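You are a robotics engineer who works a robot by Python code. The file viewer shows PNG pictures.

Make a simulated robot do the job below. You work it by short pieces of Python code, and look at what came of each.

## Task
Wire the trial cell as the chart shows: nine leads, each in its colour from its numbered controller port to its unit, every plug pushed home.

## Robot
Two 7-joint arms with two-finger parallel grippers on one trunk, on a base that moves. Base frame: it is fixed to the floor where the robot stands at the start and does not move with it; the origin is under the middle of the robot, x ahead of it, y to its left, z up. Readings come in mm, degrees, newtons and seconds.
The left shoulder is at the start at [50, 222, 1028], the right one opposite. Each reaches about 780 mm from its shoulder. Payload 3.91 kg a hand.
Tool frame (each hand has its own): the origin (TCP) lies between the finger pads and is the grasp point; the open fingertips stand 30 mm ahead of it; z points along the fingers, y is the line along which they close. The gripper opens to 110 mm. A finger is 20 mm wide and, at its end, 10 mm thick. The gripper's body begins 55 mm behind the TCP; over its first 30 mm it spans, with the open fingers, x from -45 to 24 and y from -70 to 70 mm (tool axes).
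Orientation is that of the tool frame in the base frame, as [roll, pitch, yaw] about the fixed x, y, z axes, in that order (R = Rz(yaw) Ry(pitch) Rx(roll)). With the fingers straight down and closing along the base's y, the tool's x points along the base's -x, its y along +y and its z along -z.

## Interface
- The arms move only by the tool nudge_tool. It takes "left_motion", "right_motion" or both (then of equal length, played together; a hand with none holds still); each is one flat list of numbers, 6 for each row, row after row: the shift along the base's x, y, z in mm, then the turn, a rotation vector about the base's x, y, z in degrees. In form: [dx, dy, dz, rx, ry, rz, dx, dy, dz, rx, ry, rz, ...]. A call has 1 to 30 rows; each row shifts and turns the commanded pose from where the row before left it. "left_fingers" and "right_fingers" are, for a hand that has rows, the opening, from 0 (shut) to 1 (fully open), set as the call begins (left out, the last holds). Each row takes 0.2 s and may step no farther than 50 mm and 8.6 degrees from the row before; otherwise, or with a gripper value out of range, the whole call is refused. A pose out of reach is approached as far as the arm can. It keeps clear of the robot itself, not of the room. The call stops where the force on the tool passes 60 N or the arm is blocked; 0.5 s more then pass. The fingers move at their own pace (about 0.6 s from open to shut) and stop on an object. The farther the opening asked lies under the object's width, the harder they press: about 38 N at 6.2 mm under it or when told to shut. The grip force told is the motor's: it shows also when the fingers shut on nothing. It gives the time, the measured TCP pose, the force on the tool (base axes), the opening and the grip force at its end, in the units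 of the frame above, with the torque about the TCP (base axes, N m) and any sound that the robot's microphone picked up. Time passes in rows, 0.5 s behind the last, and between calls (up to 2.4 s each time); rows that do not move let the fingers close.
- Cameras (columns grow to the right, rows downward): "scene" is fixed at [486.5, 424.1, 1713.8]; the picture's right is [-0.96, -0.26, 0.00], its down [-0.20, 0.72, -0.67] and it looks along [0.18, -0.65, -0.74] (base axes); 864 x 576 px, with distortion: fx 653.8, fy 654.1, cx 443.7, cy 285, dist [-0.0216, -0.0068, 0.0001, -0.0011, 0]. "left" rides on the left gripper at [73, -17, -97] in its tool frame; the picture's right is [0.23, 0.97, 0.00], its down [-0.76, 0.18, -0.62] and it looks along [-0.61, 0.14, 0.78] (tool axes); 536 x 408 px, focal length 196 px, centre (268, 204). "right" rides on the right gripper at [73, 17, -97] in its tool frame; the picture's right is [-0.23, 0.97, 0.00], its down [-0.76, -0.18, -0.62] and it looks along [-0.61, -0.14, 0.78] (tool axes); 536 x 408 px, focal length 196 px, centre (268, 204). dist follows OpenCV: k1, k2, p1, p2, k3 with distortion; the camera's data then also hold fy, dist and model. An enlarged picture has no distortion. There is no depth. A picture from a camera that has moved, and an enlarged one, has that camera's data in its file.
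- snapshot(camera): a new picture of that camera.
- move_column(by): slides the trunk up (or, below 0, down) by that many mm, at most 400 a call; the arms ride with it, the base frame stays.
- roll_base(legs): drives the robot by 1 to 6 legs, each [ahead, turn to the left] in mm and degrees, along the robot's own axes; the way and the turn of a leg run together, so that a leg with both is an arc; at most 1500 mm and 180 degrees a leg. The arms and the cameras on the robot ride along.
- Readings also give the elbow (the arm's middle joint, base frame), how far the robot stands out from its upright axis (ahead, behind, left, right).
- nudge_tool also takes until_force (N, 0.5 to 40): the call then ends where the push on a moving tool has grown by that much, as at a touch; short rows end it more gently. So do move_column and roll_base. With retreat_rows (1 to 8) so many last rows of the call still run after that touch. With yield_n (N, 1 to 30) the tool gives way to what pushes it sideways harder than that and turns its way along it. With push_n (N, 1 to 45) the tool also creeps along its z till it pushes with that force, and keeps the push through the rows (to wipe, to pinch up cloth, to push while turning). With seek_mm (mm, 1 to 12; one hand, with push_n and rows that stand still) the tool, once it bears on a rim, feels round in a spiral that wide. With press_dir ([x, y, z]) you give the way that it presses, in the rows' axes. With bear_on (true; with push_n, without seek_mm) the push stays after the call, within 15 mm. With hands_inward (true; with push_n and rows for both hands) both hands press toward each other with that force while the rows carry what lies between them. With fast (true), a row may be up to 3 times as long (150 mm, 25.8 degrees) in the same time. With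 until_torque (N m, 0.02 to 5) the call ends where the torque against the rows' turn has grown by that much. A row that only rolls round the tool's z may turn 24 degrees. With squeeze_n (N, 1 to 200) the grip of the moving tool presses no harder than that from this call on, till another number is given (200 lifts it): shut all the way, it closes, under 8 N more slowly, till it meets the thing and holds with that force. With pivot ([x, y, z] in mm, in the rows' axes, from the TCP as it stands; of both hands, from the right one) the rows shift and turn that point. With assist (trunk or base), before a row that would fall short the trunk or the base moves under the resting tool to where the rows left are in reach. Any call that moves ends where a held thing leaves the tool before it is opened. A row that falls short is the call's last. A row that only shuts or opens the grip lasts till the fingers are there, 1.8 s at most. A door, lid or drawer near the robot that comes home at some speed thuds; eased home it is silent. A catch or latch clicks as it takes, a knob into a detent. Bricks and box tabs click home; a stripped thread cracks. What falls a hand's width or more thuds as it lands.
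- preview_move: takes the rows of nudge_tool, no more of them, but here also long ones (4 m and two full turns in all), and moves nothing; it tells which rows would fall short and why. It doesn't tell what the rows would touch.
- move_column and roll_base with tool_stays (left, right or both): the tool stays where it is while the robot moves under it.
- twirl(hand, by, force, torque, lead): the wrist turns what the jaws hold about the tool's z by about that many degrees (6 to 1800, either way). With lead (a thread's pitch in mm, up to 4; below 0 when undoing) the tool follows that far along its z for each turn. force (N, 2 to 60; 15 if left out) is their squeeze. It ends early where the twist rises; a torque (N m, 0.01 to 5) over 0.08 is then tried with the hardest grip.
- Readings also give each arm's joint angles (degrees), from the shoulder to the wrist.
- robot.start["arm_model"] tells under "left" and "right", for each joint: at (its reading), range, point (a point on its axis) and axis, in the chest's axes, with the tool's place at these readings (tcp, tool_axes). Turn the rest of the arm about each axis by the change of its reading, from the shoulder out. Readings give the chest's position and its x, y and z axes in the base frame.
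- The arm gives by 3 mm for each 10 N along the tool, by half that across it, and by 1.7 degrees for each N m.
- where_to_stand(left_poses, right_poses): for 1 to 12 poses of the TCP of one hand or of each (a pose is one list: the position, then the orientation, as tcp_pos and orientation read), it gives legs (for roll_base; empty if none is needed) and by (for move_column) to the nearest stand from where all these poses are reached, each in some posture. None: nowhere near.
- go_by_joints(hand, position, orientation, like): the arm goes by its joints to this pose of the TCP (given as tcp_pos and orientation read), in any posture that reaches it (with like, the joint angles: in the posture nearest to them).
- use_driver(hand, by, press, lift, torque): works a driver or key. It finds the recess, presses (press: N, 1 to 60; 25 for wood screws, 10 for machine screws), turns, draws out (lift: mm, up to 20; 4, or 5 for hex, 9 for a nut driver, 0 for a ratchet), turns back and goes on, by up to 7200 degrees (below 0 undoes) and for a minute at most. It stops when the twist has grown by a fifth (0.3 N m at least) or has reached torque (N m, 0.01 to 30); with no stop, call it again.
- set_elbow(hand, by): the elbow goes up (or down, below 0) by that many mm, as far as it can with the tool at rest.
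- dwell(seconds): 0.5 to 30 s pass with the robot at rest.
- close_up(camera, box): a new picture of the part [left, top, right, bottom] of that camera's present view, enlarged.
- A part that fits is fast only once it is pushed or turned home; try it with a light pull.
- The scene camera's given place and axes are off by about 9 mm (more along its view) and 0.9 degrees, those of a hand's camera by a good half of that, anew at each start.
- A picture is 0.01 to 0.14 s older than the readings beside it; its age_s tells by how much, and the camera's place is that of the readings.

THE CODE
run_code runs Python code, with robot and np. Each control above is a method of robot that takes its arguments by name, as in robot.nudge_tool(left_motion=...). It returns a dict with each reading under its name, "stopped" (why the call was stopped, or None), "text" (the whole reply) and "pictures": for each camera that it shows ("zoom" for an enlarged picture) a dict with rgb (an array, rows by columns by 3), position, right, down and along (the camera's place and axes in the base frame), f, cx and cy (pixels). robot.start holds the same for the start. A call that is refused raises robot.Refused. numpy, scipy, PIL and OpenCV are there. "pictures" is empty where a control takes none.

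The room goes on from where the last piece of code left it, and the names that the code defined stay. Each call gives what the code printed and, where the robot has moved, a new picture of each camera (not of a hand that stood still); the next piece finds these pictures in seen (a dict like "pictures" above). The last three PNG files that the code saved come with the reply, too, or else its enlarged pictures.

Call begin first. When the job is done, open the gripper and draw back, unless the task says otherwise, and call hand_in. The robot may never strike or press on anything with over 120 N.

Request:
begin()

```text
The code runs in /workdir/runs/start0.
clock: 0.0
left_tcp_pos: [400.9, -40.6, 1191.3]
left_orientation: [179.9, 0.0, 179.9]
left_force: [-0.2, -1.0, -0.3]
left_moment: [-0.01, 0.01, -0.01]
left_gripper_width: 110.2
left_finger_force: 0.1
left_joint angles: [139.1, -8.4, -100.2, 40.2, -43.7, 115.2, -125.1]
left_elbow: [240.0, 156.9, 1246.2]
right_tcp_pos: [270.9, -297.6, 1175.3]
right_orientation: [-180.0, 0.0, 180.0]
right_force: [-0.2, 0.3, 0.0]
right_moment: [-0.02, 0.01, -0.01]
right_gripper_width: 110.0
right_finger_force: 0.0
right_joint angles: [1.8, 130.5, 40.9, 99.0, -37.4, 114.4, -143.6]
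right_elbow: [58.0, -441.9, 1227.6]
trunk travel left (down, up): [-270.0, 213.0]
robot x, y, heading: [2.1, -2.7, -0.1]
stands out: [449.0, 293.0, 293.0, 514.0]
chest position: [0.5, 0.7, 1028.0]
chest axes: [[1.0, 0.0, 0.0], [0.0, 1.0, 0.0], [0.0, 0.0, 1.0]]
at 0 s; pictures: scene, right, left
```

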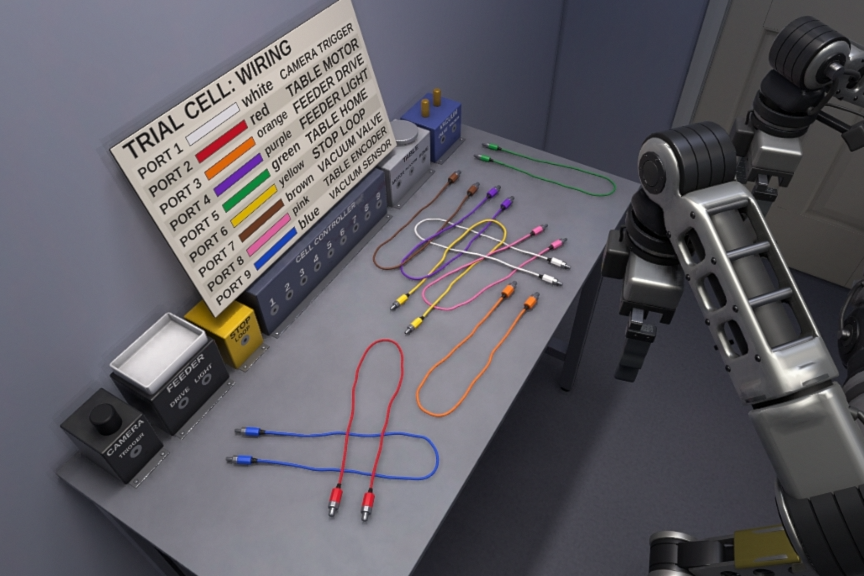

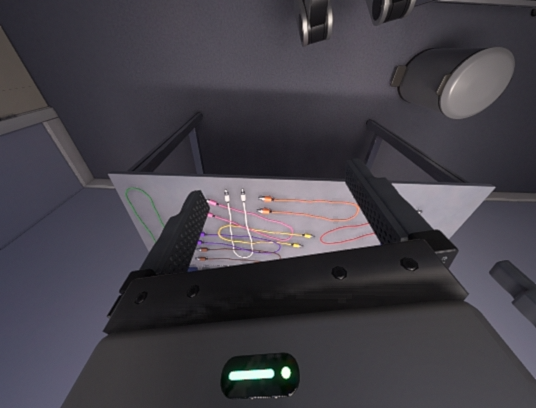

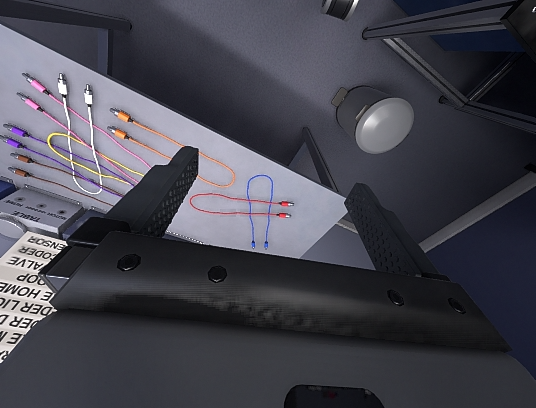

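```python
import json
print(robot.start.keys())
for k,v in robot.start['pictures'].items():
    print(k, {a:(b if a!='rgb' else b.shape) for a,b in v.items()})
print(robot.start['arm_model'])
from PIL import Image
def sv(p,name):
    Image.fromarray(np.asarray(p['rgb']).astype(np.uint8)).save(name)
r=robot.close_up(camera='scene',box=[100,0,420,320]); sv(r['pictures']['zoom'],'a.png')
print({a:(b if a!='rgb' else b.shape) for a,b in r['pictures']['zoom'].items()})
r=robot.close_up(camera='scene',box=[40,280,300,500]); sv(r['pictures']['zoom'],'b.png')
r=robot.close_up(camera='scene',box=[340,80,520,230]); sv(r['pictures']['zoom'],'c.png')
```

```text
dict_keys(['stopped', 'text', 'clock', 'left_tcp_pos', 'left_orientation', 'left_force', 'left_moment', 'left_gripper_width', 'left_finger_force', 'left_joint angles', 'left_elbow', 'right_tcp_pos', 'right_orientation', 'right_force', 'right_moment', 'right_gripper_width', 'right_finger_force', 'right_joint angles', 'right_elbow', 'trunk travel left (down, up)', 'robot x, y, heading', 'stands out', 'chest position', 'chest axes', 'pictures', 'arm_model'])
scene {'position': array([ 486.5,  424.1, 1713.8]), 'right': array([-0.9645, -0.2642,  0.    ]), 'down': array([-0.1963,  0.7165, -0.6694]), 'along': array([ 0.1768, -0.6456, -0.7429]), 'f': 653.8, 'cx': 443.7, 'cy': 285.0, 'fy': 654.1, 'dist': array([-0.0216, -0.0068,  0.0001, -0.0011,  0.    ]), 'model': 'radial', 'age_s': 0.082, 'rgb': (576, 864, 3)}
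right {'position': array([ 199. , -281.4, 1272.9]), 'right': array([0.2275, 0.9738, 0.0012]), 'down': array([ 0.7614, -0.1786,  0.6231]), 'along': array([ 0.607 , -0.1409, -0.7821]), 'f': 196.5, 'cx': 268.0, 'cy': 204.0, 'age_s': 0.098, 'rgb': (408, 536, 3)}
left {'position': array([ 329. ,  -58.7, 1288.5]), 'right': array([-2.284e-01,  9.736e-01, -3.000e-04]), 'down': array([0.7615, 0.1789, 0.6229]), 'along': array([ 0.6066,  0.142 , -0.7823]), 'f': 196.5, 'cx': 268.0, 'cy': 204.0, 'age_s': 0.079, 'rgb': (408, 536, 3)}
{'left': {'at': [139.09, -8.4, -100.25, 40.18, -43.68, 115.16, -125.13], 'range': [[-66.0, 170.0], [-23.0, 147.0], [-147.0, 147.0], [2.0, 144.0], [-164.0, 164.0], [-115.0, 115.0], [-172.0, 172.0]], 'point': [[50.0, 157.8, 0.0], [50.0, 222.2, 0.0], [107.8, 209.2, 66.8], [243.6, 159.3, 218.0], [299.4, 104.1, 270.4], [401.4, -40.7, 353.8], [401.4, -40.8, 298.8]], 'axis': [[0.0, -1.0, 0.0], [-0.7558, 0.0, 0.6548], [-0.6478, 0.146, -0.7477], [0.7607, 0.176, -0.6247], [-0.521, 0.7397, -0.426], [0.8175, 0.5759, 0.0001], [-0.0006, 0.0007, 1.0]], 'slides': [False, False, False, False, False, False, False], 'tcp': [401.5, -40.9, 163.8], 'tool_axes': [[-1.0, -0.0006, -0.0006], [-0.0006, 1.0, -0.0007], [0.0006, -0.0007, -1.0]]}, 'right': {'at': [1.82, 130.5, 40.93, 99.03, -37.44, 114.4, -143.62], 'range': [[-66.0, 170.0], [-23.0, 147.0], [-147.0, 147.0], [2.0, 144.0], [-164.0, 164.0], [-115.0, 115.0], [-172.0, 172.0]], 'point': [[50.0, -157.8, 0.0], [50.0, -222.2, 0.0], [48.2, -290.1, 58.0], [58.7, -440.0, 203.6], [128.2, -404.0, 256.2], [271.8, -298.3, 337.2], [271.8, -298.3, 282.2]], 'axis': [[0.0, -1.0, 0.0], [-0.9995, 0.0, -0.0317], [-0.0206, -0.7604, 0.6491], [-0.673, 0.4906, 0.5534], [0.7334, 0.5396, 0.4135], [-0.5926, 0.8055, -0.0001], [0.0004, 0.0002, -1.0]],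 'slides': [False, False, False, False, False, False, False], 'tcp': [271.9, -298.3, 147.2], 'tool_axes': [[-1.0, 0.0006, -0.0004], [0.0006, 1.0, 0.0002], [0.0004, 0.0002, -1.0]]}}
{'position': array([ 486.5,  424.1, 1713.8]), 'right': array([-0.9645, -0.2642,  0.    ]), 'down': array([-0.1963,  0.7165, -0.6694]), 'along': array([ 0.1768, -0.6456, -0.7429]), 'f': 1165.1, 'cx': 762.3, 'cy': 513.2, 'age_s': 0.082, 'rgb': (576, 864, 3)}
at 0 s; pictures: a.png, b.png, c.png
```

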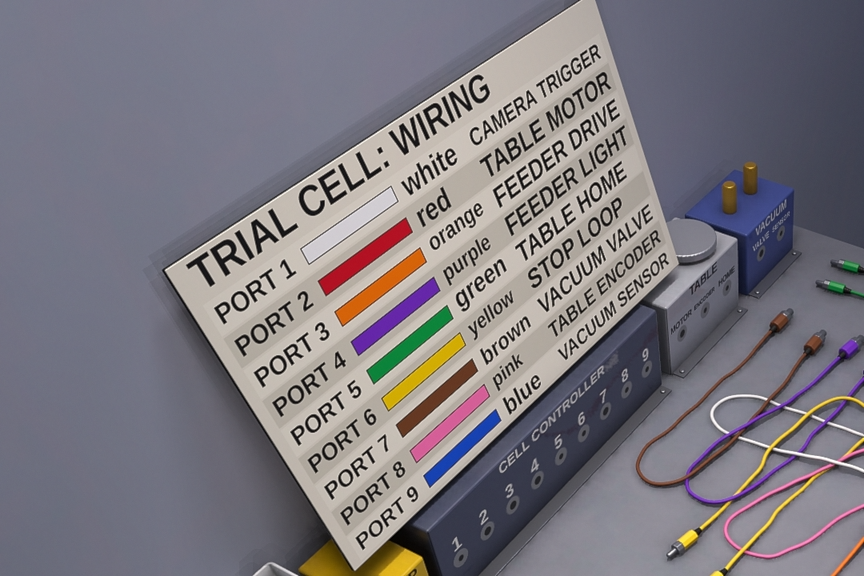

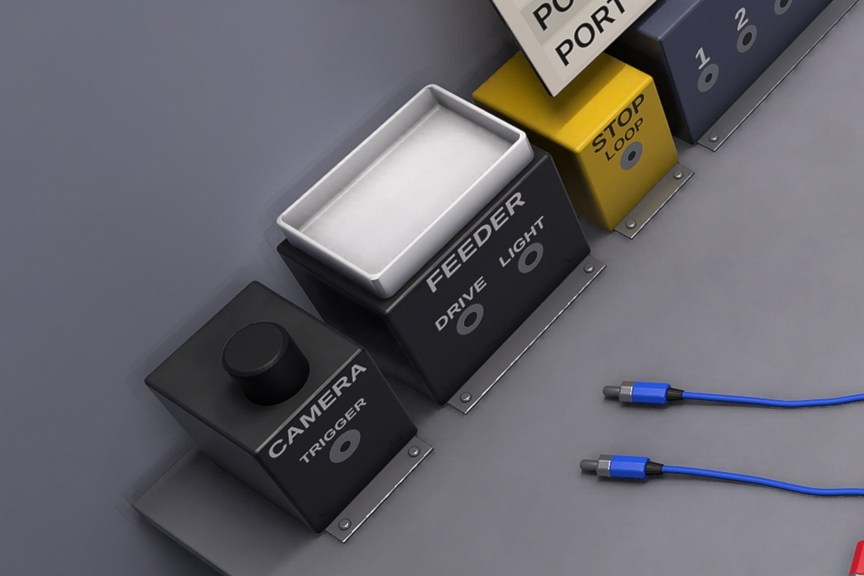

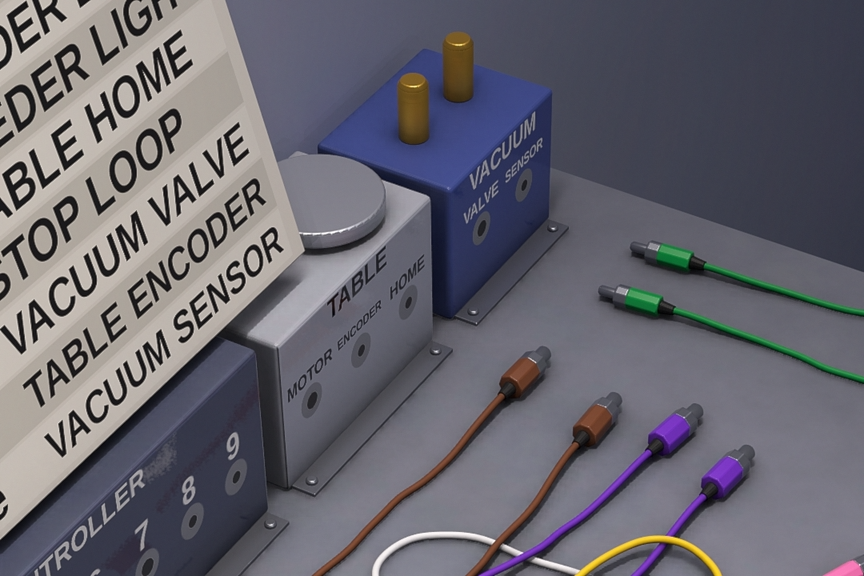

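```python
r=robot.close_up(camera='scene',box=[360,150,600,350]); sv(r['pictures']['zoom'],'a.png')
r=robot.close_up(camera='scene',box=[210,320,480,540]); sv(r['pictures']['zoom'],'b.png')
r=robot.close_up(camera='scene',box=[230,170,410,340]); sv(r['pictures']['zoom'],'c.png')
```

```text
at 0 s; pictures: a.png, b.png, c.png
```

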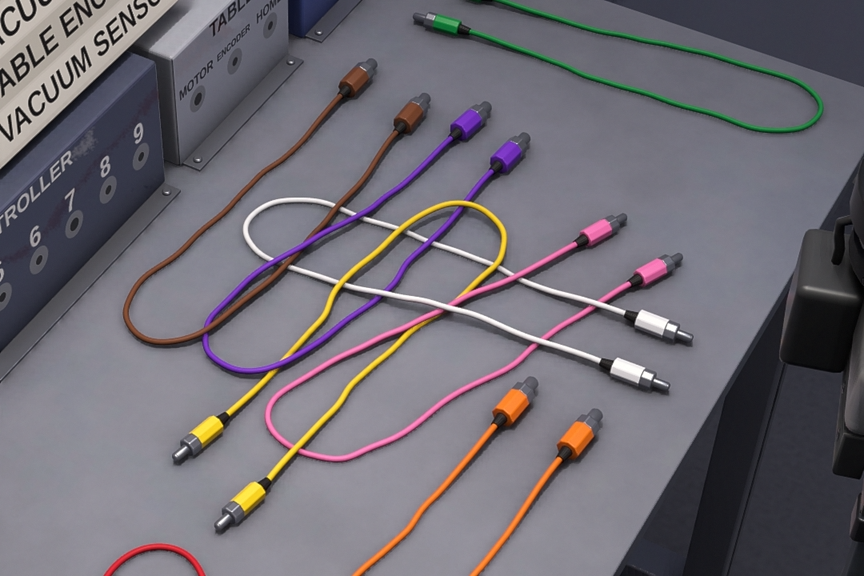

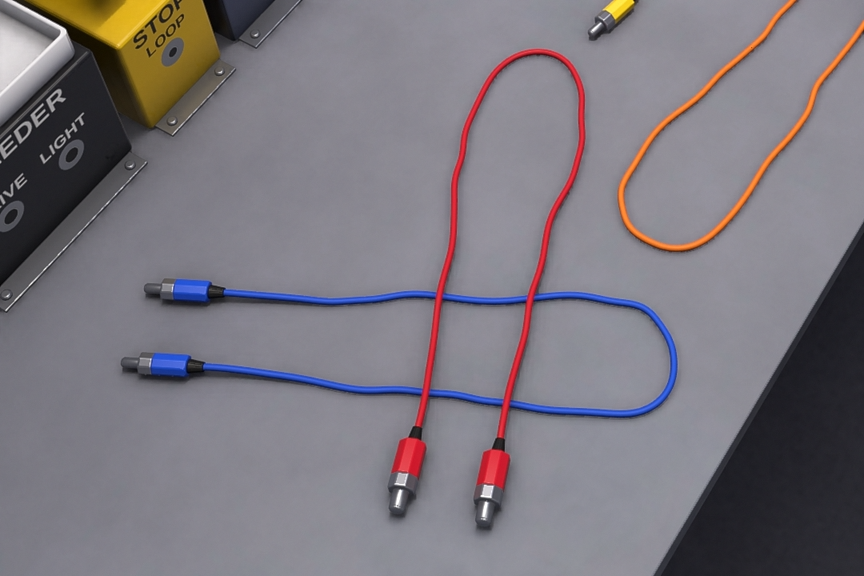

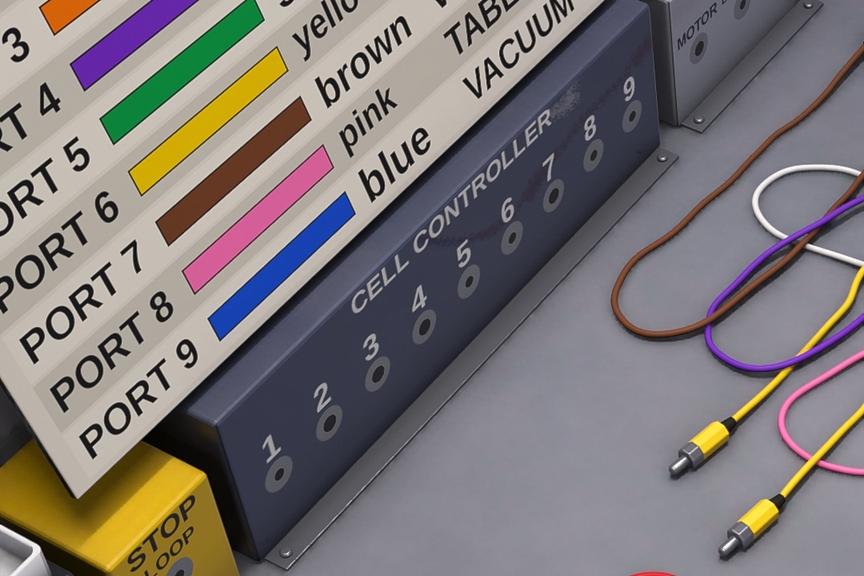

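```python
import cv2
from scipy.spatial.transform import Rotation as Rot
np.set_printoptions(precision=1,suppress=True,linewidth=160)
def ray(p,u,v):
    if 'dist' in p and p.get('dist') is not None:
        K=np.array([[p['f'],0,p['cx']],[0,p.get('fy',p['f']),p['cy']],[0,0,1.]])
        x,y=cv2.undistortPoints(np.array([[[u,v]]],float),K,np.array(p['dist'],float))[0,0]
    else:
        x=(u-p['cx'])/p['f']; y=(v-p['cy'])/p['f']
    d=np.array(p['along'])+x*np.array(p['right'])+y*np.array(p['down'])
    return np.array(p['position'],float), d/np.linalg.norm(d)
def onz(p,u,v,z):
    o,d=ray(p,u,v); return o+d*(z-o[2])/d[2]
def tri(rays):
    A=np.zeros((3,3));b=np.zeros(3)
    for o,d in rays:
        M=np.eye(3)-np.outer(d,d);A+=M;b+=M@o
    x=np.linalg.solve(A,b)
    return x,[np.linalg.norm(np.cross(x-o,d)) for o,d in rays]
def proj(p,X):
    d=np.array(X,float)-p['position']
    x=d@p['right']/(d@p['along']);y=d@p['down']/(d@p['along'])
    if p.get('dist') is not None:
        k1,k2,p1,p2,k3=p['dist'];r2=x*x+y*y;s=1+k1*r2+k2*r2**2+k3*r2**3
        x,y=x*s+2*p1*x*y+p2*(r2+2*x*x), y*s+p1*(r2+2*y*y)+2*p2*x*y
    return np.array([p['cx']+p['f']*x,p['cy']+p.get('fy',p['f'])*y])
S=robot.start['pictures']
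for n,a,b,c in [('red1',(335,497),(284,215),None),('red2',(368,501),(286,203),None),('white1',(556,262),(62,88),(226,198)),('white2',(545,279),(88,99),(244,198)),('or1',(510,290),(119,132),(267,212)),('or2',(532,302),(124,117),(268,199)),('blue',(252,432),(253,244),None)]:
    rs=[ray(S['scene'],*a),ray(S['left'],*b)]
    if c: rs.append(ray(S['right'],*c))
    x,e=tri(rs);print(n,x,np.array(e))
```

```text
red1 [736.4  84.5 815.1] [7.5 7.5]
red2 [688.7  77.1 813.8] [7.8 7.8]
white1 [ 505.6 -480.   803.6] [3.7 9.3 5.7]
white2 [ 517.2 -429.1  805. ] [ 5.2 10.2  5.3]
or1 [ 574.6 -372.6  817.2] [ 5.  10.9  6.1]
or2 [ 533.1 -358.   812.2] [3.6 8.  4.5]
blue [905.   15.4 807.8] [4. 4.]
at 0 s; pictures: none, as the robot has not moved
```

```python
def topview(p,z,x0,x1,y0,y1,s=1.0,grid=50):
    # up = +x, left = +y
    H=int((x1-x0)*s);W=int((y1-y0)*s)
    xs=x1-np.arange(H)/s; ys=y1-np.arange(W)/s
    X,Y=np.meshgrid(xs,ys,indexing='ij')
    d=np.stack([X,Y,np.full_like(X,z)],-1)-p['position']
    al=d@p['along'];x=d@p['right']/al;y=d@p['down']/al
    if p.get('dist') is not None:
        k1,k2,p1,p2,k3=p['dist'];r2=x*x+y*y;q=1+k1*r2+k2*r2**2
        x,y=x*q+2*p1*x*y+p2*(r2+2*x*x), y*q+p1*(r2+2*y*y)+2*p2*x*y
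    u=p['cx']+p['f']*x;v=p['cy']+p.get('fy',p['f'])*y
    u[al<=0]=-10
    im=cv2.remap(np.asarray(p['rgb']).astype(np.uint8),u.astype(np.float32),v.astype(np.float32),cv2.INTER_CUBIC)
    if grid:
        ov=im.copy()
        for gx in range(int(np.ceil(x0/grid))*grid,int(x1),grid):
            r=int((x1-gx)*s);cv2.line(ov,(0,r),(W,r),(255,255,255),1)
        for gy in range(int(np.ceil(y0/grid))*grid,int(y1),grid):
            c=int((y1-gy)*s);cv2.line(ov,(c,0),(c,H),(255,255,255),1)
        im=cv2.addWeighted(im,0.85,ov,0.15,0)
        for gx in range(int(np.ceil(x0/grid))*grid,int(x1),grid):
            r=int((x1-gx)*s);cv2.putText(im,str(gx),(2,r-2),0,0.4,(0,255,255),1)
        for gy in range(int(np.ceil(y0/grid))*grid,int(y1),grid*2):
            c=int((y1-gy)*s);cv2.putText(im,str(gy),(c+2,H-4),0,0.4,(0,255,255),1)
    return im
Image.fromarray(topview(S['scene'],800,400,1200,-950,350,1.0)).save('a.png')
sc=S['scene']
for n,uv in dict(tl=(58,473),tr=(468,126),tfr=(640,184),tf=(410,575),ctl1=(275,331),ctl2=(387,207),cam1=(129,485),cam2=(163,448),vac=(462,137)).items():
    print(n,onz(sc,*uv,800))
```

```text
tl [1163.   150.5  800. ]
tr [ 783.7 -883.5  800. ]
tfr [ 367.2 -771.4  800. ]
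tf [608.6 149.4 800. ]
ctl1 [ 963.1 -185.4  800. ]
ctl2 [ 877.7 -551.9  800. ]
cam1 [1048.3  138.   800. ]
cam2 [1031.9   70.5  800. ]
vac [ 786.6 -836.1  800. ]
at 0 s; pictures: a.png
```

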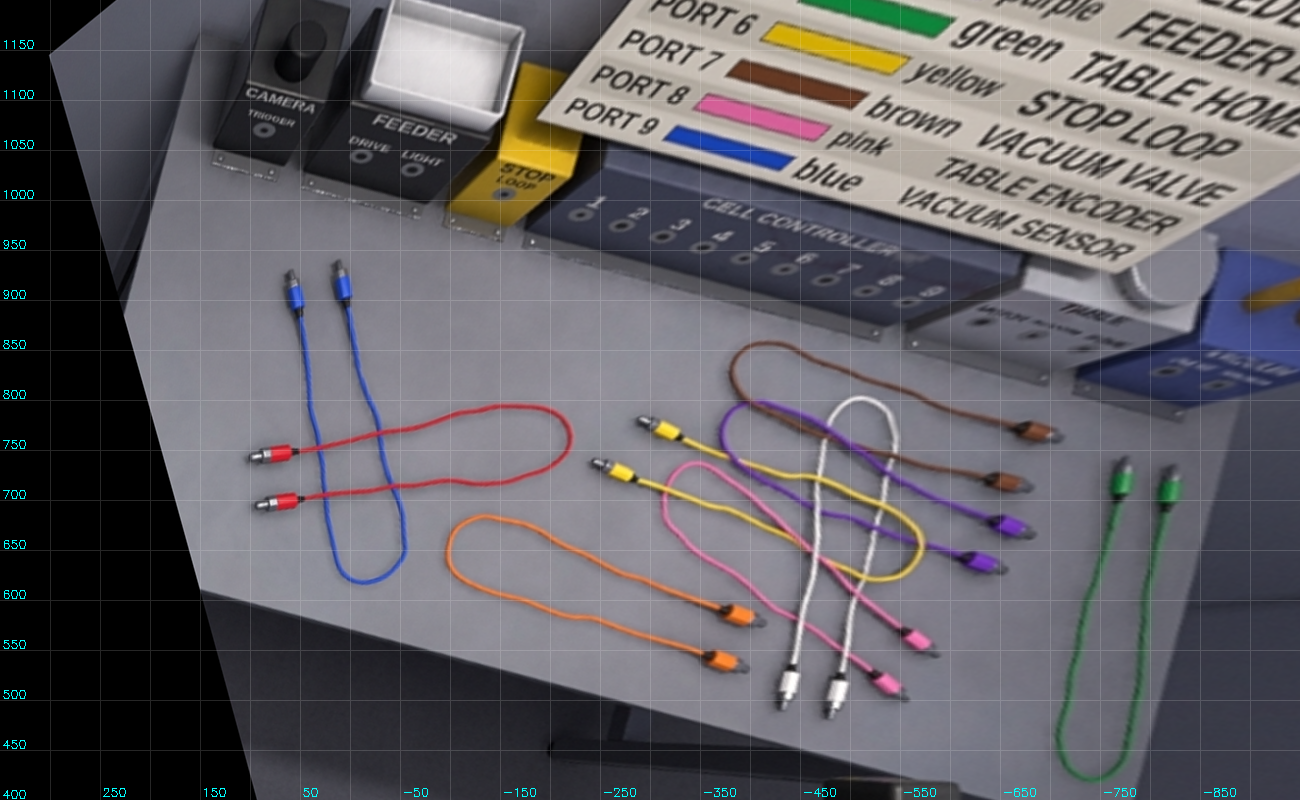

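```python
import time
th=np.radians(-14.7)
A=np.array([np.cos(th),np.sin(th),0]);B=np.array([-np.sin(th),np.cos(th),0]);Z=np.array([0,0,1.])
tgt=200*A-105*B
ang=np.degrees(np.arctan2(tgt[1],tgt[0]));dist=np.hypot(*tgt[:2])
print(tgt,ang,dist)
r=robot.roll_base(legs=[[0,ang],[dist,0],[0,-14.7-ang]])
print(r['text'])
```

```text
[ 166.8 -152.3    0. ] -42.399472808055 225.88713996153035
clock: 5.2
left_tcp_pos: [543.1, -287.6, 1192.5]
left_orientation: [-179.9, 0.0, 165.6]
left_force: [0.6, 0.0, -0.4]
left_moment: [0.01, 0.02, 0.04]
left_gripper_width: 110.2
left_finger_force: 0.1
left_joint angles: [139.0, -8.3, -100.2, 40.3, -43.8, 115.2, -125.1]
left_elbow: [440.7, -53.0, 1245.2]
right_tcp_pos: [354.6, -505.3, 1175.9]
right_orientation: [-179.9, 0.0, 165.5]
right_force: [1.1, 0.4, 0.0]
right_moment: [-0.01, -0.01, 0.01]
right_gripper_width: 110.0
right_finger_force: 0.0
right_joint angles: [1.7, 130.5, 41.0, 98.9, -37.5, 114.4, -143.7]
right_elbow: [112.2, -589.0, 1231.8]
trunk travel left (down, up): [-270.0, 213.0]
robot x, y, heading: [165.0, -153.0, -14.5]
stands out: [449.0, 293.0, 293.0, 514.0]
chest position: [166.1, -148.6, 1027.6]
chest axes: [[0.9685, -0.2492, -0.0001], [0.2492, 0.9685, -0.0001], [0.0001, 0.0001, 1.0]]
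at 5 s; pictures: scene, right, left
```

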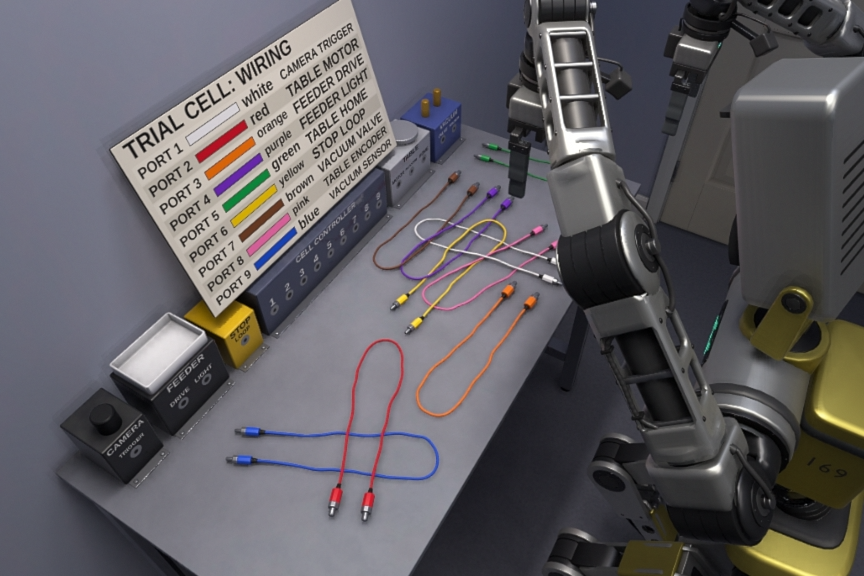

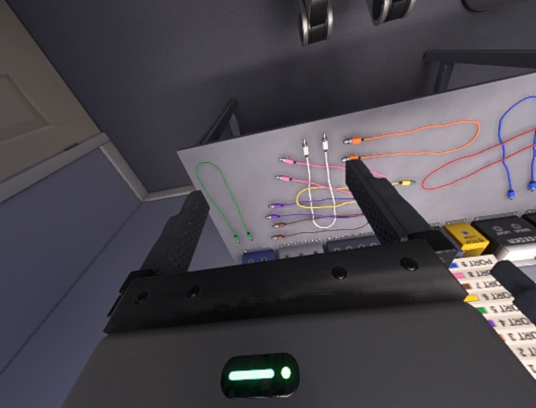

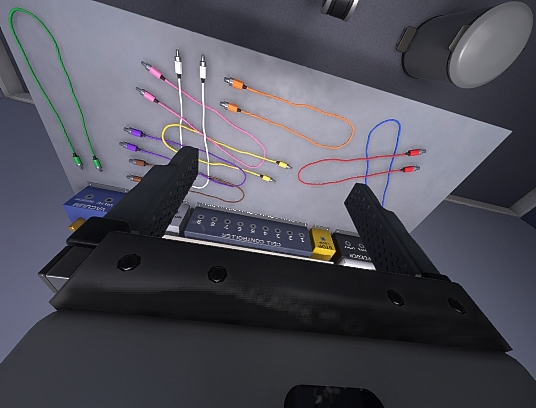

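```python
from scipy.optimize import least_squares
AM=robot.start['arm_model']
ST=r
def fk(h,q,full=False):
    m=AM[h];R=np.eye(3);t=np.zeros(3);pts=[];axs=[]
    for i in range(7):
        ax=np.array(m['axis'][i]);ax=ax/np.linalg.norm(ax);p=np.array(m['point'][i])
        pts.append(R@p+t);axs.append(R@ax)
        Ri=Rot.from_rotvec(ax*np.radians(q[i]-m['at'][i])).as_matrix()
        t=R@(p-Ri@p)+t;R=R@Ri
    P=R@np.array(m['tcp'])+t;Rt=R@np.array(m['tool_axes']).T
    return (P,Rt,pts,axs) if full else (P,Rt)
def chest(st=None):
    st=st or ST
    return np.array(st['chest position']),np.array(st['chest axes']).T
def tomat(o): return Rot.from_euler('xyz',o,degrees=True).as_matrix()
def toeul(R): return Rot.from_matrix(R).as_euler('xyz',degrees=True)
c,C=chest()
print(C)
for h in ['left','right']:
    P,Rt=fk(h,r[h+'_joint angles'])
    print(h,C@P+c,toeul(C@Rt),r[h+'_tcp_pos'],r[h+'_orientation'])
    for q in [np.zeros(7)]:
        P,Rt,pts,axs=fk(h,q,True)
        print(np.array(pts));print(np.round(np.array(axs),2));print(P);print(Rt)
```

```text
[[ 1.   0.2  0. ]
 [-0.2  1.   0. ]
 [-0.  -0.   1. ]]
left [ 545.3 -287.7 1190.9] [180.   -0.  165.6] [543.1, -287.6, 1192.5] [-179.9, 0.0, 165.6]
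[[  50.   157.8    0. ]
 [  50.   222.2    0. ]
 [  50.1  222.2  -89.3]
 [  70.1  222.2 -297.6]
 [  50.1  222.2 -389.8]
 [  50.1  222.2 -585.6]
 [  50.1  222.3 -640.6]]
[[ 0. -1.  0.]
 [ 1.  0.  0.]
 [-0. -0.  1.]
 [ 0. -1. -0.]
 [-0. -0.  1.]
 [ 0. -1. -0.]
 [-0. -0.  1.]]
[  50.1  222.3 -775.6]
[[-1. -0.  0.]
 [-0.  1.  0.]
 [-0.  0. -1.]]
right [ 355.6 -505.5 1175. ] [180.    0.  165.6] [354.6, -505.3, 1175.9] [-179.9, 0.0, 165.5]
[[  50.  -157.8    0. ]
 [  50.  -222.2    0. ]
 [  50.  -222.2  -89.3]
 [  70.  -222.2 -297.6]
 [  49.9 -222.2 -389.7]
 [  49.9 -222.2 -585.6]
 [  49.9 -222.2 -640.6]]
[[ 0. -1.  0.]
 [-1.  0.  0.]
 [-0.  0. -1.]
 [-0. -1. -0.]
 [-0.  0. -1.]
 [-0. -1. -0.]
 [-0.  0. -1.]]
[  50.  -222.2 -775.6]
[[-1. -0. -0.]
 [-0.  1.  0.]
 [ 0.  0. -1.]]
at 5 s; pictures: none, as the robot has not moved
```

```python
def T2W(a,b,z): return a*A+b*B+z*Z
def W2T(p): p=np.array(p,float);return np.array([p@A,p@B,p[2]])
def toolR(yaw,tilt):
    # yaw: heading of the tool's forward (table frame, deg); tilt from vertical toward forward; camera (tool x) forward/up
    f=np.cos(np.radians(yaw))*A+np.sin(np.radians(yaw))*B;t=np.radians(tilt)
    z=-np.cos(t)*Z+np.sin(t)*f;x=np.cos(t)*f+np.sin(t)*Z
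    return np.column_stack([x,np.cross(z,x),z])
def ik(h,P,R,q0,c,C,w=0.0,qref=None):
    lo,hi=np.array(AM[h]['range']).T
    Pl=C.T@(P-c);Rl=C.T@R
    qref=q0 if qref is None else qref
    def f(q):
        p,Rt=fk(h,q)
        return np.r_[p-Pl,Rot.from_matrix(Rt@Rl.T).as_rotvec()*300,w*(q-qref)]
    s=least_squares(f,np.clip(q0,lo+1.01,hi-1.01),bounds=(lo+1,hi-1),max_nfev=60)
    return s.x,np.linalg.norm(s.fun[:6])
def margin(h,q):
    lo,hi=np.array(AM[h]['range']).T
    return np.min(np.minimum(q-lo,hi-q))
socks0={'cam':366,'fd':280,'p1':50,'p2':8,'p5':-118,'p6':-160,'p9':-290,'tm':-370,'vs':-572}
for a0,zc in [(330,1028),(330,1130),(370,1130)]:
    c0=T2W(a0,-105,zc);C0=np.column_stack([A,B,Z])
    print('a0',a0,zc)
    for n,b in socks0.items():
        out=[]
        for h in ['left','right']:
            q0=np.array([50,40,-40,80,-100,50,0.]) if h=='left' else np.array([50,40,-40,80,-100,50,0.])
            best=None
            for s5 in (-100,100):
                q0[4]=s5
                q,e=ik(h,T2W(978-35,b,860),toolR(0,45),q0,c0,C0,0.02)
                if best is None or (e<1,margin(h,q))>(best[1]<1,margin(h,best[0])): best=(q,e)
            out.append(f"{h} e={best[1]:.0f} {np.round(best[0])}")
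        print(n,*out)
```

```text
a0 330 1028
cam left e=0 [  55.   59.  -40.   72. -116.   57.    4.] right e=258 [  83.  -22.  -90.   54. -142.   56.   82.]
fd left e=0 [  53.   54.  -41.   85. -127.   62.   20.] right e=186 [  84.  -22.  -90.   51. -141.   60.   80.]
p1 left e=0 [  60.   29.  -53.   92. -150.   79.   47.] right e=6 [  85.  -22.  -90.   39. -136.   68.   70.]
p2 left e=0 [  61.   23.  -55.   90. -153.   81.   50.] right e=0 [  74.  -15.  -69.   51. -157.   77.   62.]
p5 left e=0 [  67.    3.  -62.   75. -159.   83.   57.] right e=0 [  65.    7.  -60.   79. -159.   83.   55.]
p6 left e=0 [  70.   -4.  -65.   67. -159.   81.   60.] right e=0 [  63.   14.  -57.   84. -157.   83.   53.]
p9 left e=28 [  85.  -22.  -90.   41. -137.   67.   72.] right e=0 [  57.   32.  -49.   93. -149.   78.   43.]
tm left e=89 [  84.  -22.  -90.   46. -139.   65.   76.] right e=0 [  55.   42.  -44.   93. -142.   72.   35.]
vs left e=255 [  83.  -22.  -90.   54. -142.   57.   81.] right e=0 [  55.   59.  -40.   73. -116.   57.    5.]
a0 330 1130
cam left e=0 [  45.   55.  -42.   66. -116.   43.    1.] right e=265 [  70.  -22.  -90.   51. -155.   53.   83.]
fd left e=0 [  42.   50.  -41.   79. -133.   49.   20.] right e=216 [ 47. -22. -67.  54. 163.  56.  75.]
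p1 left e=0 [  46.   25.  -49.   86. -162.   68.   45.] right e=45 [ 47. -22. -46.  51. 163.  66.  55.]
p2 left e=0 [ 30. -16.  -3.  84. 163.  70.   5.] right e=0 [  66.  -17.  -74.   42. -163.   65.   67.]
p5 left e=0 [ 36. -22. -18.  68. 155.  68.  25.] right e=0 [ 35. -18. -17.  73. 158.  69.  23.]
p6 left e=0 [  63.   -4.  -73.   60. -163.   69.   66.] right e=0 [ 33. -13. -16.  78. 163.  71.  19.]
p9 left e=37 [  72.  -22.  -90.   38. -150.   60.   75.] right e=0 [  45.   29.  -47.   87. -159.   67.   42.]
tm left e=98 [  72.  -22.  -90.   43. -152.   59.   79.] right e=0 [  42.   38.  -43.   87. -151.   61.   35.]
vs left e=282 [ 47. -22. -72.  55. 163.  53.  80.] right e=0 [  45.   55.  -42.   66. -117.   43.    2.]
a0 370 1130
cam left e=0 [  37.   63.  -40.   78. -117.   41.    9.] right e=254 [  69.  -22.  -90.   55. -156.   56.   85.]
fd left e=0 [  34.   56.  -37.   90. -135.   50.   25.] right e=182 [  69.  -22.  -90.   53. -155.   60.   84.]
p1 left e=0 [  42.   30.  -50.   97. -163.   73.   50.] right e=0 [  65.  -21.  -79.   44. -163.   69.   73.]
p2 left e=0 [  49.   27.  -60.   95. -163.   74.   58.] right e=0 [  64.  -11.  -79.   58. -163.   74.   74.]
p5 left e=0 [ 28. -21. -22.  80. 154.  73.  25.] right e=0 [ 27. -17. -22.  84. 157.  74.  23.]
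p6 left e=0 [  62.    1.  -77.   72. -163.   76.   72.] right e=0 [ 26. -11. -20.  89. 163.  76.  20.]
p9 left e=20 [  71.  -22.  -90.   44. -153.   67.   79.] right e=0 [  39.   32.  -45.   98. -161.   71.   45.]
tm left e=83 [  70.  -22.  -90.   49. -154.   65.   82.] right e=0 [  37.   44.  -42.   98. -152.   63.   40.]
vs left e=251 [  69.  -22.  -90.   55. -156.   56.   85.] right e=0 [  37.   62.  -39.   78. -118.   42.   10.]
at 5 s; pictures: none, as the robot has not moved
```

```python
def upd(r):
    global ST
    if 'left_tcp_pos' in r: ST=r
    return r
def pose(h,st=None):
    st=st or ST
    return np.array(st[h+'_tcp_pos'],float),tomat(st[h+'_orientation'])
c,C=chest()
P={}
for h,b in [('left',170),('right',-400)]:
    p=T2W(640,b,1100);R=toolR(0,20)
    q,e=ik(h,p,R,np.array([60,50,-50,90,-120,70,20.]),c,C,0.02)
    print(h,q,e)
    r=upd(robot.go_by_joints(hand=h,position=p.tolist(),orientation=toeul(R).tolist(),like=q.tolist()))
    print(r['stopped'],r[h+'_joint angles'],r[h+'_tcp_pos'],p)
print(r['text'])
```

```text
left [109.1  52.  -65.1  97.7 -87.1 114.   45.9] 0.013483721232806873
None [116.9, 53.3, -75.7, 97.0, -83.0, 109.1, 45.2] [662.4, 2.2, 1100.4] [ 662.2    2.  1100. ]
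right [109.5  56.1 -65.5  97.  -87.3 114.   41.6] 0.014589191876843368
Traceback (most recent call last):
  File "code8", line 15, in <module>
    r=upd(robot.go_by_joints(hand=h,position=p.tolist(),orientation=toeul(R).tolist(),like=q.tolist()))
          ~~~~~~~~~~~~~~~~~~^^^^^^^^^^^^^^^^^^^^^^^^^^^^^^^^^^^^^^^^^^^^^^^^^^^^^^^^^^^^^^^^^^^^^^^^^^
Refused: it found no way there; nothing moved
at 9 s; pictures: scene, left
```

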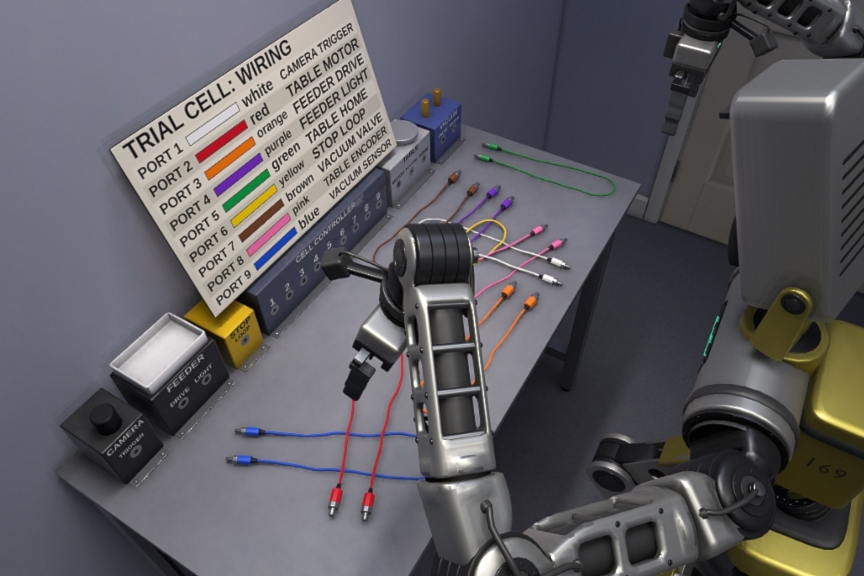

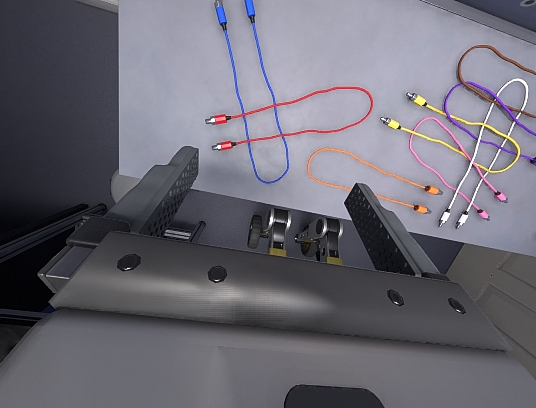

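```python
h='right'
print(W2T(pose(h)[0]))
done=False
for (a,b,z,t) in [(660,-450,1130,35),(640,-520,1150,30),(680,-400,1100,45),(600,-560,1150,20)]:
    p=T2W(a,b,z);R=toolR(0,t)
    q,e=ik(h,p,R,np.array([60,70,-30,90,-100,70,0.]),c,C,0.02)
    print(q,e)
    try:
        r=upd(robot.go_by_joints(hand=h,position=p.tolist(),orientation=toeul(R).tolist(),like=q.tolist()))
        print(r['stopped'],r[h+'_joint angles'],r[h+'_tcp_pos'],p);done=True;break
    except robot.Refused as ex: print(ex)
```

```text
[ 471.4 -398.6 1175.9]
[  94.6   57.4  -40.8   97.4 -104.2  114.    30.2] 0.00971912957981393
it found no way there; nothing moved
[110.   64.8 -56.5  85.7 -96.7 114.   18.5] 0.02009992096061754
it found no way there; nothing moved
[  84.2   55.6  -37.6  109.8 -112.9  104.7   38.8] 0.009082384596823506
it found no way there; nothing moved
[142.3  68.4 -97.9  78.9 -82.5 114.   11.5] 0.04180999683331282
it found no way there; nothing moved
at 9 s; pictures: scene
```

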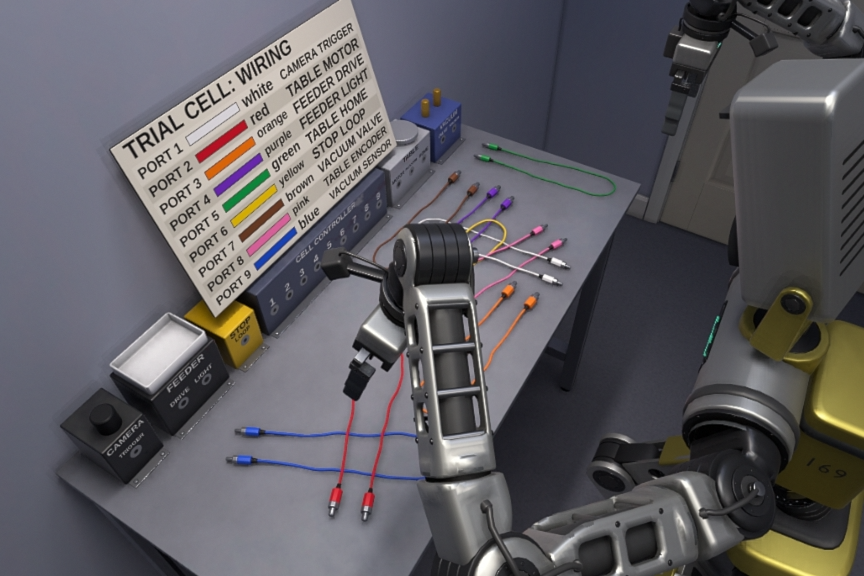

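```python
def rows_to(p0,R0,p1,R1,step=40,dstep=8,nmin=1):
    d=p1-p0;rv=Rot.from_matrix(R1@R0.T).as_rotvec(degrees=True)
    n=max(nmin,int(np.ceil(np.linalg.norm(d)/step)),int(np.ceil(np.linalg.norm(rv)/dstep)))
    return [list(np.r_[d/n,rv/n])]*n
def play(h,rows,fing=None,**kw):
    r=None
    for i in range(0,len(rows),30):
        a={h+'_motion':[float(x) for row in rows[i:i+30] for x in row]}
        if fing is not None: a[h+'_fingers']=float(fing)
        r=upd(robot.nudge_tool(**a,**kw))
        if r['stopped']: print('STOPPED',r['stopped']);break
    return r
def prev(h,rows):
    r=robot.preview_move(**{h+'_motion':[float(x) for row in rows for x in row]})
    return r['text']
def show(h,r=None):
    r=r or ST
    p,R=pose(h,r)
    x=R[:,0];z=R[:,2];y=R[:,1]
    yaw=np.degrees(np.arctan2(y@A,-y@B));tilt=np.degrees(np.arctan2(x[2],-z[2]))
    print(h,'T',W2T(p),'yaw %.1f tilt %.1f roll %.1f'%(yaw,tilt,np.degrees(np.arcsin(y[2]))),'F',W2T(r[h+'_force']),'w',r[h+'_gripper_width'],'ff',r[h+'_finger_force'],'q',np.round(r[h+'_joint angles']),'elb',np.round(W2T(r[h+'_elbow'])), r.get('sound',''))
h='right'
p0,R0=pose(h)
rows=rows_to(p0,R0,T2W(640,-430,1060),R0)
print(prev(h,rows))
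r=play(h,rows);show(h)
rows=[[0,0,0,0,0,-20]]*9
print(prev(h,rows))
r=play(h,rows);show(h)
```

```text
every row is in reach
right T [ 640.4 -431.4 1058.9] yaw -179.7 tilt 0.1 roll -0.1 F [ 0.  -0.4  0. ] w 110.0 ff 0.0 q [ -29.  135.   39.   84.  -52.   95. -158.] elb [ 367. -522. 1212.] 
every row is in reach
right T [ 639.2 -429.7 1059.6] yaw 0.3 tilt 0.0 roll -0.1 F [ 0.2  0.4 -0.7] w 110.0 ff 0.1 q [-26. 138.  34.  84. -48.  92.  20.] elb [ 364. -514. 1224.]
at 13 s; pictures: scene, right
```

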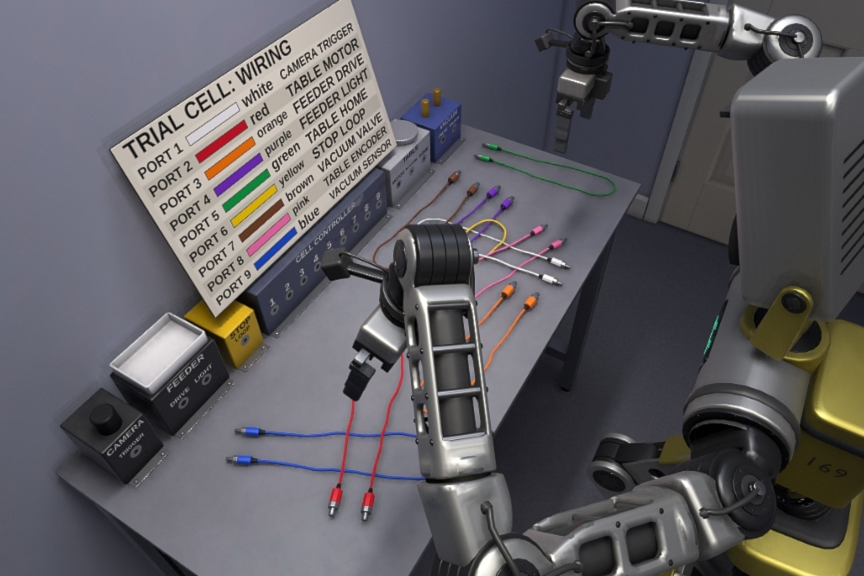

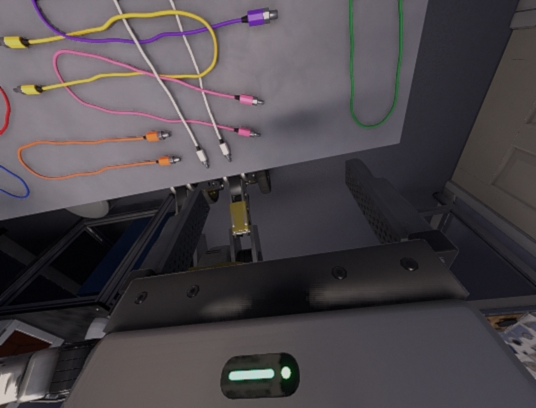

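```python
h='right'
qc=np.array(ST[h+'_joint angles']);c,C=chest()
def pathcheck(h,q0,q1):
    ps=np.array([C@fk(h,q0+(q1-q0)*s)[0]+c for s in np.linspace(0,1,21)])
    d=ps[-1]-ps[0];s=np.clip((ps-ps[0])@d/(d@d+1e-9),0,1)
    dev=np.linalg.norm(ps-ps[0]-np.outer(s,d),axis=1).max()
    return dev,min(ps[0,2],ps[-1,2])-ps[:,2].min(),ps
res=[]
for a in (600,680):
  for b in (-450,-600,-700):
    for z in (1000,1060):
      for t in (20,45):
        for q0 in ([40,70,-20,90,-100,70,0.],[20,70,10,90,-100,70,0.]):
            q,e=ik(h,T2W(a,b,z),toolR(0,t),np.array(q0),c,C,0.02)
            if e<1:
                dev,sink,_=pathcheck(h,qc,q)
                res.append((round(dev),round(sink),a,b,z,t,np.round(q)))
res.sort(key=lambda x:x[0]+2*x[1])
for x in res[:8]:print(x)
```

```text
(8, 0, 600, -450, 1060, 20, array([ -5., 120.,  27., 108., -64.,  81.,  30.]))
(17, 0, 600, -600, 1060, 20, array([  1., 109.,  20.,  88., -73.,  91.,   4.]))
(19, 0, 600, -450, 1000, 20, array([ -6., 115.,  23., 115., -72.,  76.,  34.]))
(22, 0, 600, -600, 1060, 45, array([  19.,   74.,   32.,  105., -103.,   98.,    6.]))
(29, 0, 600, -600, 1060, 45, array([  28.,   69.,   28.,  105., -107.,  104.,    5.]))
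(30, 0, 600, -600, 1000, 45, array([   8.,   64.,   40.,  110., -109.,   97.,    3.]))
(32, 0, 600, -600, 1000, 20, array([  7.,  99.,  13.,  95., -81.,  89.,   7.]))
(33, 0, 600, -700, 1060, 20, array([ -9., 110.,  23.,  64., -71.,  91., -17.]))
at 13 s; pictures: none, as the robot has not moved
```

```python
h='right'
def goj(h,p,R,q):
    r=upd(robot.go_by_joints(hand=h,position=list(map(float,p)),orientation=toeul(R).tolist(),like=list(map(float,q))))
    if r['stopped']:print('STOPPED',r['stopped'])
    show(h);return r
r=goj(h,T2W(600,-600,1060),toolR(0,45),[28.,69.,28.,105.,-107.,104.,5.])
qc=np.array(ST[h+'_joint angles'])
p=T2W(700,-430,1020)
q,e=ik(h,p,toolR(0,45),np.array([60,50,-35,100,-120,80,25.]),c,C,0.02)
print(q,e,pathcheck(h,qc,q)[:2])
r=goj(h,p,toolR(0,45),q)
h='left'
p0,R0=pose(h)
r=play(h,rows_to(p0,R0,T2W(700,220,1020),toolR(0,45)));show(h)
```

```text
right T [ 600.1 -598.4 1060.5] yaw -0.1 tilt 45.1 roll 0.1 F [ 0.2 -0.8  0.2] w 110.0 ff 0.0 q [ 36. 120. -26. 105. -64.  52.   1.] elb [ 181. -587. 1151.] 
[  63.7   61.4  -30.2  112.9 -118.4   92.8   34.5] 0.002805072045214509 (np.float64(49.220141928519666), np.float64(27.959177407809193))
right T [ 700.8 -428.8 1019.3] yaw -0.1 tilt 44.9 roll 0.4 F [-0.7 -0.1 -0.2] w 110.0 ff 0.0 q [  91.   72.  -67.  113. -110.   78.   41.] elb [ 360. -598. 1044.] 
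left T [ 700.4  218.  1021.6] yaw 0.0 tilt 45.5 roll 0.1 F [-0.9 -0.5  0.1] w 110.2 ff 0.1 q [ 100.   71.  -77.  113. -109.   75.   44.] elb [ 358.  397. 1057.]
at 20 s; pictures: scene, right, left
```

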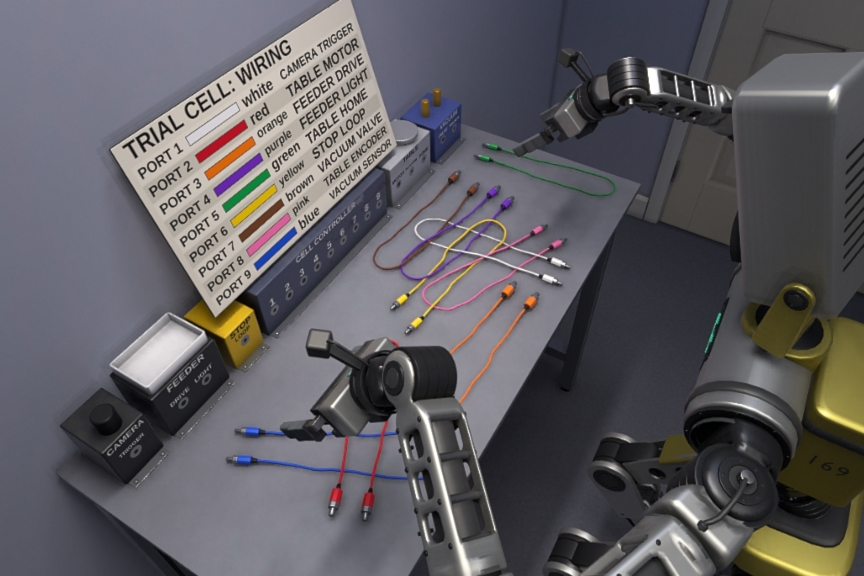

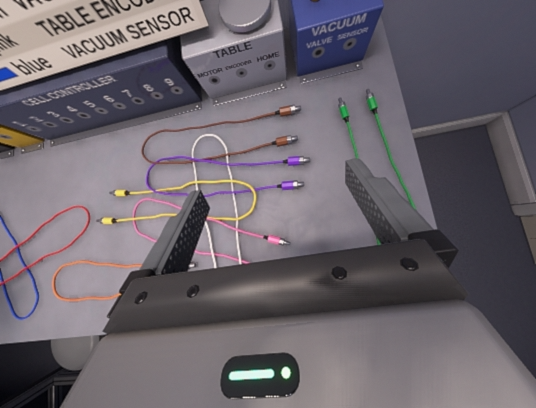

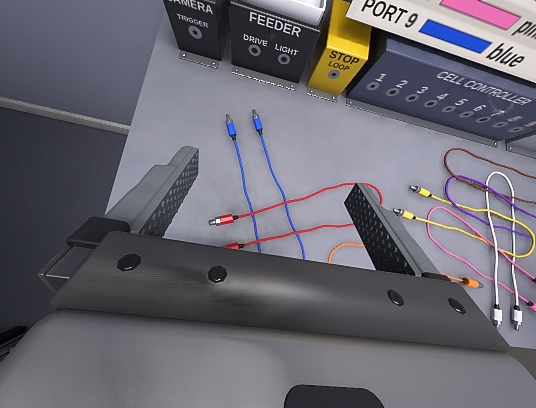

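```python
for z in (400,600,700,800,900): print(z,W2T(onz(sc,730,548,z)),W2T(onz(sc,690,420,z)),W2T(onz(sc,595,465,z)))
L=seen['left'];Rr=seen['right']
for n,a,b,c_ in [('chartBL',(215,317),(346,17),None),('chartBR',(388,153),None,(208,27)),('p1',(274,310),(377,86),(14,131)),('p9',(379,204),None,(175,90)),('cam',(136,451),(194,32),None),('vs',(455,128),None,(349,44)),('stop',(245,340),(333,74),None)]:
    rs=[ray(sc,*a)]
    if b: rs.append(ray(L,*b))
    if c_: rs.append(ray(Rr,*c_))
    x,e=tri(rs);print(n,W2T(x),np.array(e))
r=robot.close_up(camera='scene',box=[520,300,864,576]); sv(r['pictures']['zoom'],'a.png')
```

```text
400 [ 105.  -165.4  400. ] [ 258.2 -413.5  400. ] [ 406.9 -200.2  400. ]
600 [144.3 -59.  600. ] [ 274.2 -269.4  600. ] [400.2 -88.5 600. ]
700 [163.9  -5.8 700. ] [ 282.1 -197.3  700. ] [396.9 -32.7 700. ]
800 [183.5  47.4 800. ] [ 290.1 -125.2  800. ] [393.5  23.2 800. ]
900 [203.2 100.6 900. ] [298.1 -53.1 900. ] [390.2  79.1 900. ]
chartBL [1016.4  135.2  899.8] [6.6 6.6]
chartBR [1010.  -364.   888.3] [8.2 8.2]
p1 [953.1  56.  866.5] [14.3 11.6  9.5]
p9 [ 968.9 -267.6  838.8] [10.4 10.4]
cam [990.2 361.1 831.1] [0.3 0.3]
vs [ 970.6 -582.3  830.5] [11.1 11.1]
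stop [1013.3  102.   801. ] [5. 5.]
at 20 s; pictures: a.png
```

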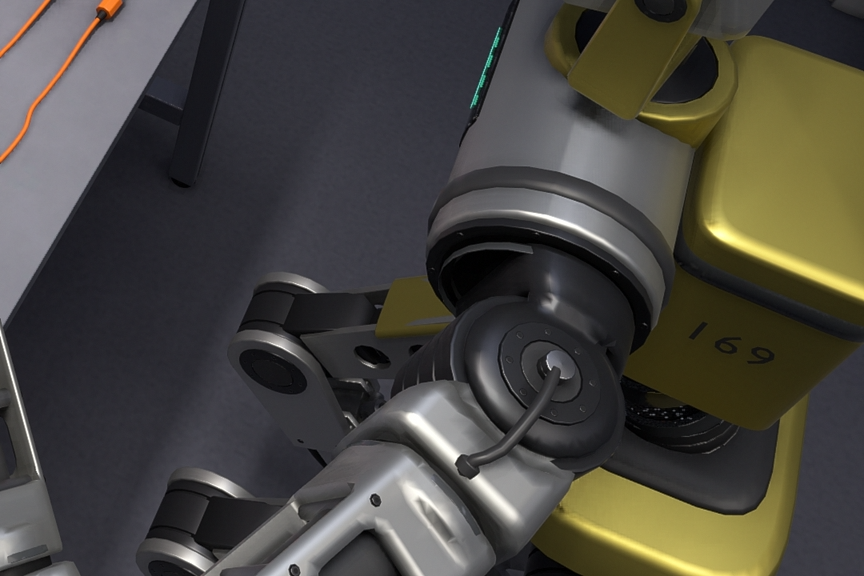

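```python
r=upd(robot.move_column(by=40));print(r['stopped'],r['chest position'])
r=upd(robot.roll_base(legs=[[140,0]]));print(r['text'])
print(W2T(r['chest position']))
show('left');show('right')
```

```text
None [164.4, -148.3, 1072.1]
clock: 22.3
left_tcp_pos: [865.1, -1.0, 1062.7]
left_orientation: [179.9, -45.4, -14.6]
left_force: [0.3, -0.3, 0.3]
left_moment: [-0.01, -0.03, 0.04]
left_gripper_width: 110.2
left_finger_force: 0.0
left_joint angles: [100.4, 70.7, -77.4, 113.4, -108.7, 75.5, 43.6]
left_elbow: [579.4, 255.8, 1097.2]
right_tcp_pos: [702.3, -627.0, 1059.4]
right_orientation: [179.7, -44.9, -14.6]
right_force: [0.9, 0.4, 0.9]
right_moment: [-0.03, 0.0, 0.0]
right_gripper_width: 110.0
right_finger_force: 0.1
right_joint angles: [90.9, 71.4, -66.4, 113.1, -109.8, 78.6, 41.0]
right_elbow: [328.7, -705.7, 1083.1]
trunk travel left (down, up): [-314.0, 168.0]
robot x, y, heading: [297.5, -182.8, -14.1]
stands out: [533.0, 293.0, 562.0, 565.0]
chest position: [298.4, -182.4, 1072.3]
chest axes: [[0.9686, -0.2487, -0.0002], [0.2487, 0.9686, 0.0], [0.0002, 0.0, 1.0]]
[ 334.9 -100.7 1072.3]
left T [ 837.   218.6 1062.7] yaw 0.0 tilt 45.4 roll 0.1 F [ 0.4 -0.2  0.3] w 110.2 ff 0.0 q [ 100.   71.  -77.  113. -109.   76.   44.] elb [ 496.  394. 1097.] 
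right T [ 838.4 -428.3 1059.4] yaw -0.1 tilt 44.9 roll 0.2 F [0.8 0.6 0.9] w 110.0 ff 0.1 q [  91.   71.  -66.  113. -110.   79.   41.] elb [ 497. -599. 1083.]
at 22 s; pictures: scene, right, left
```

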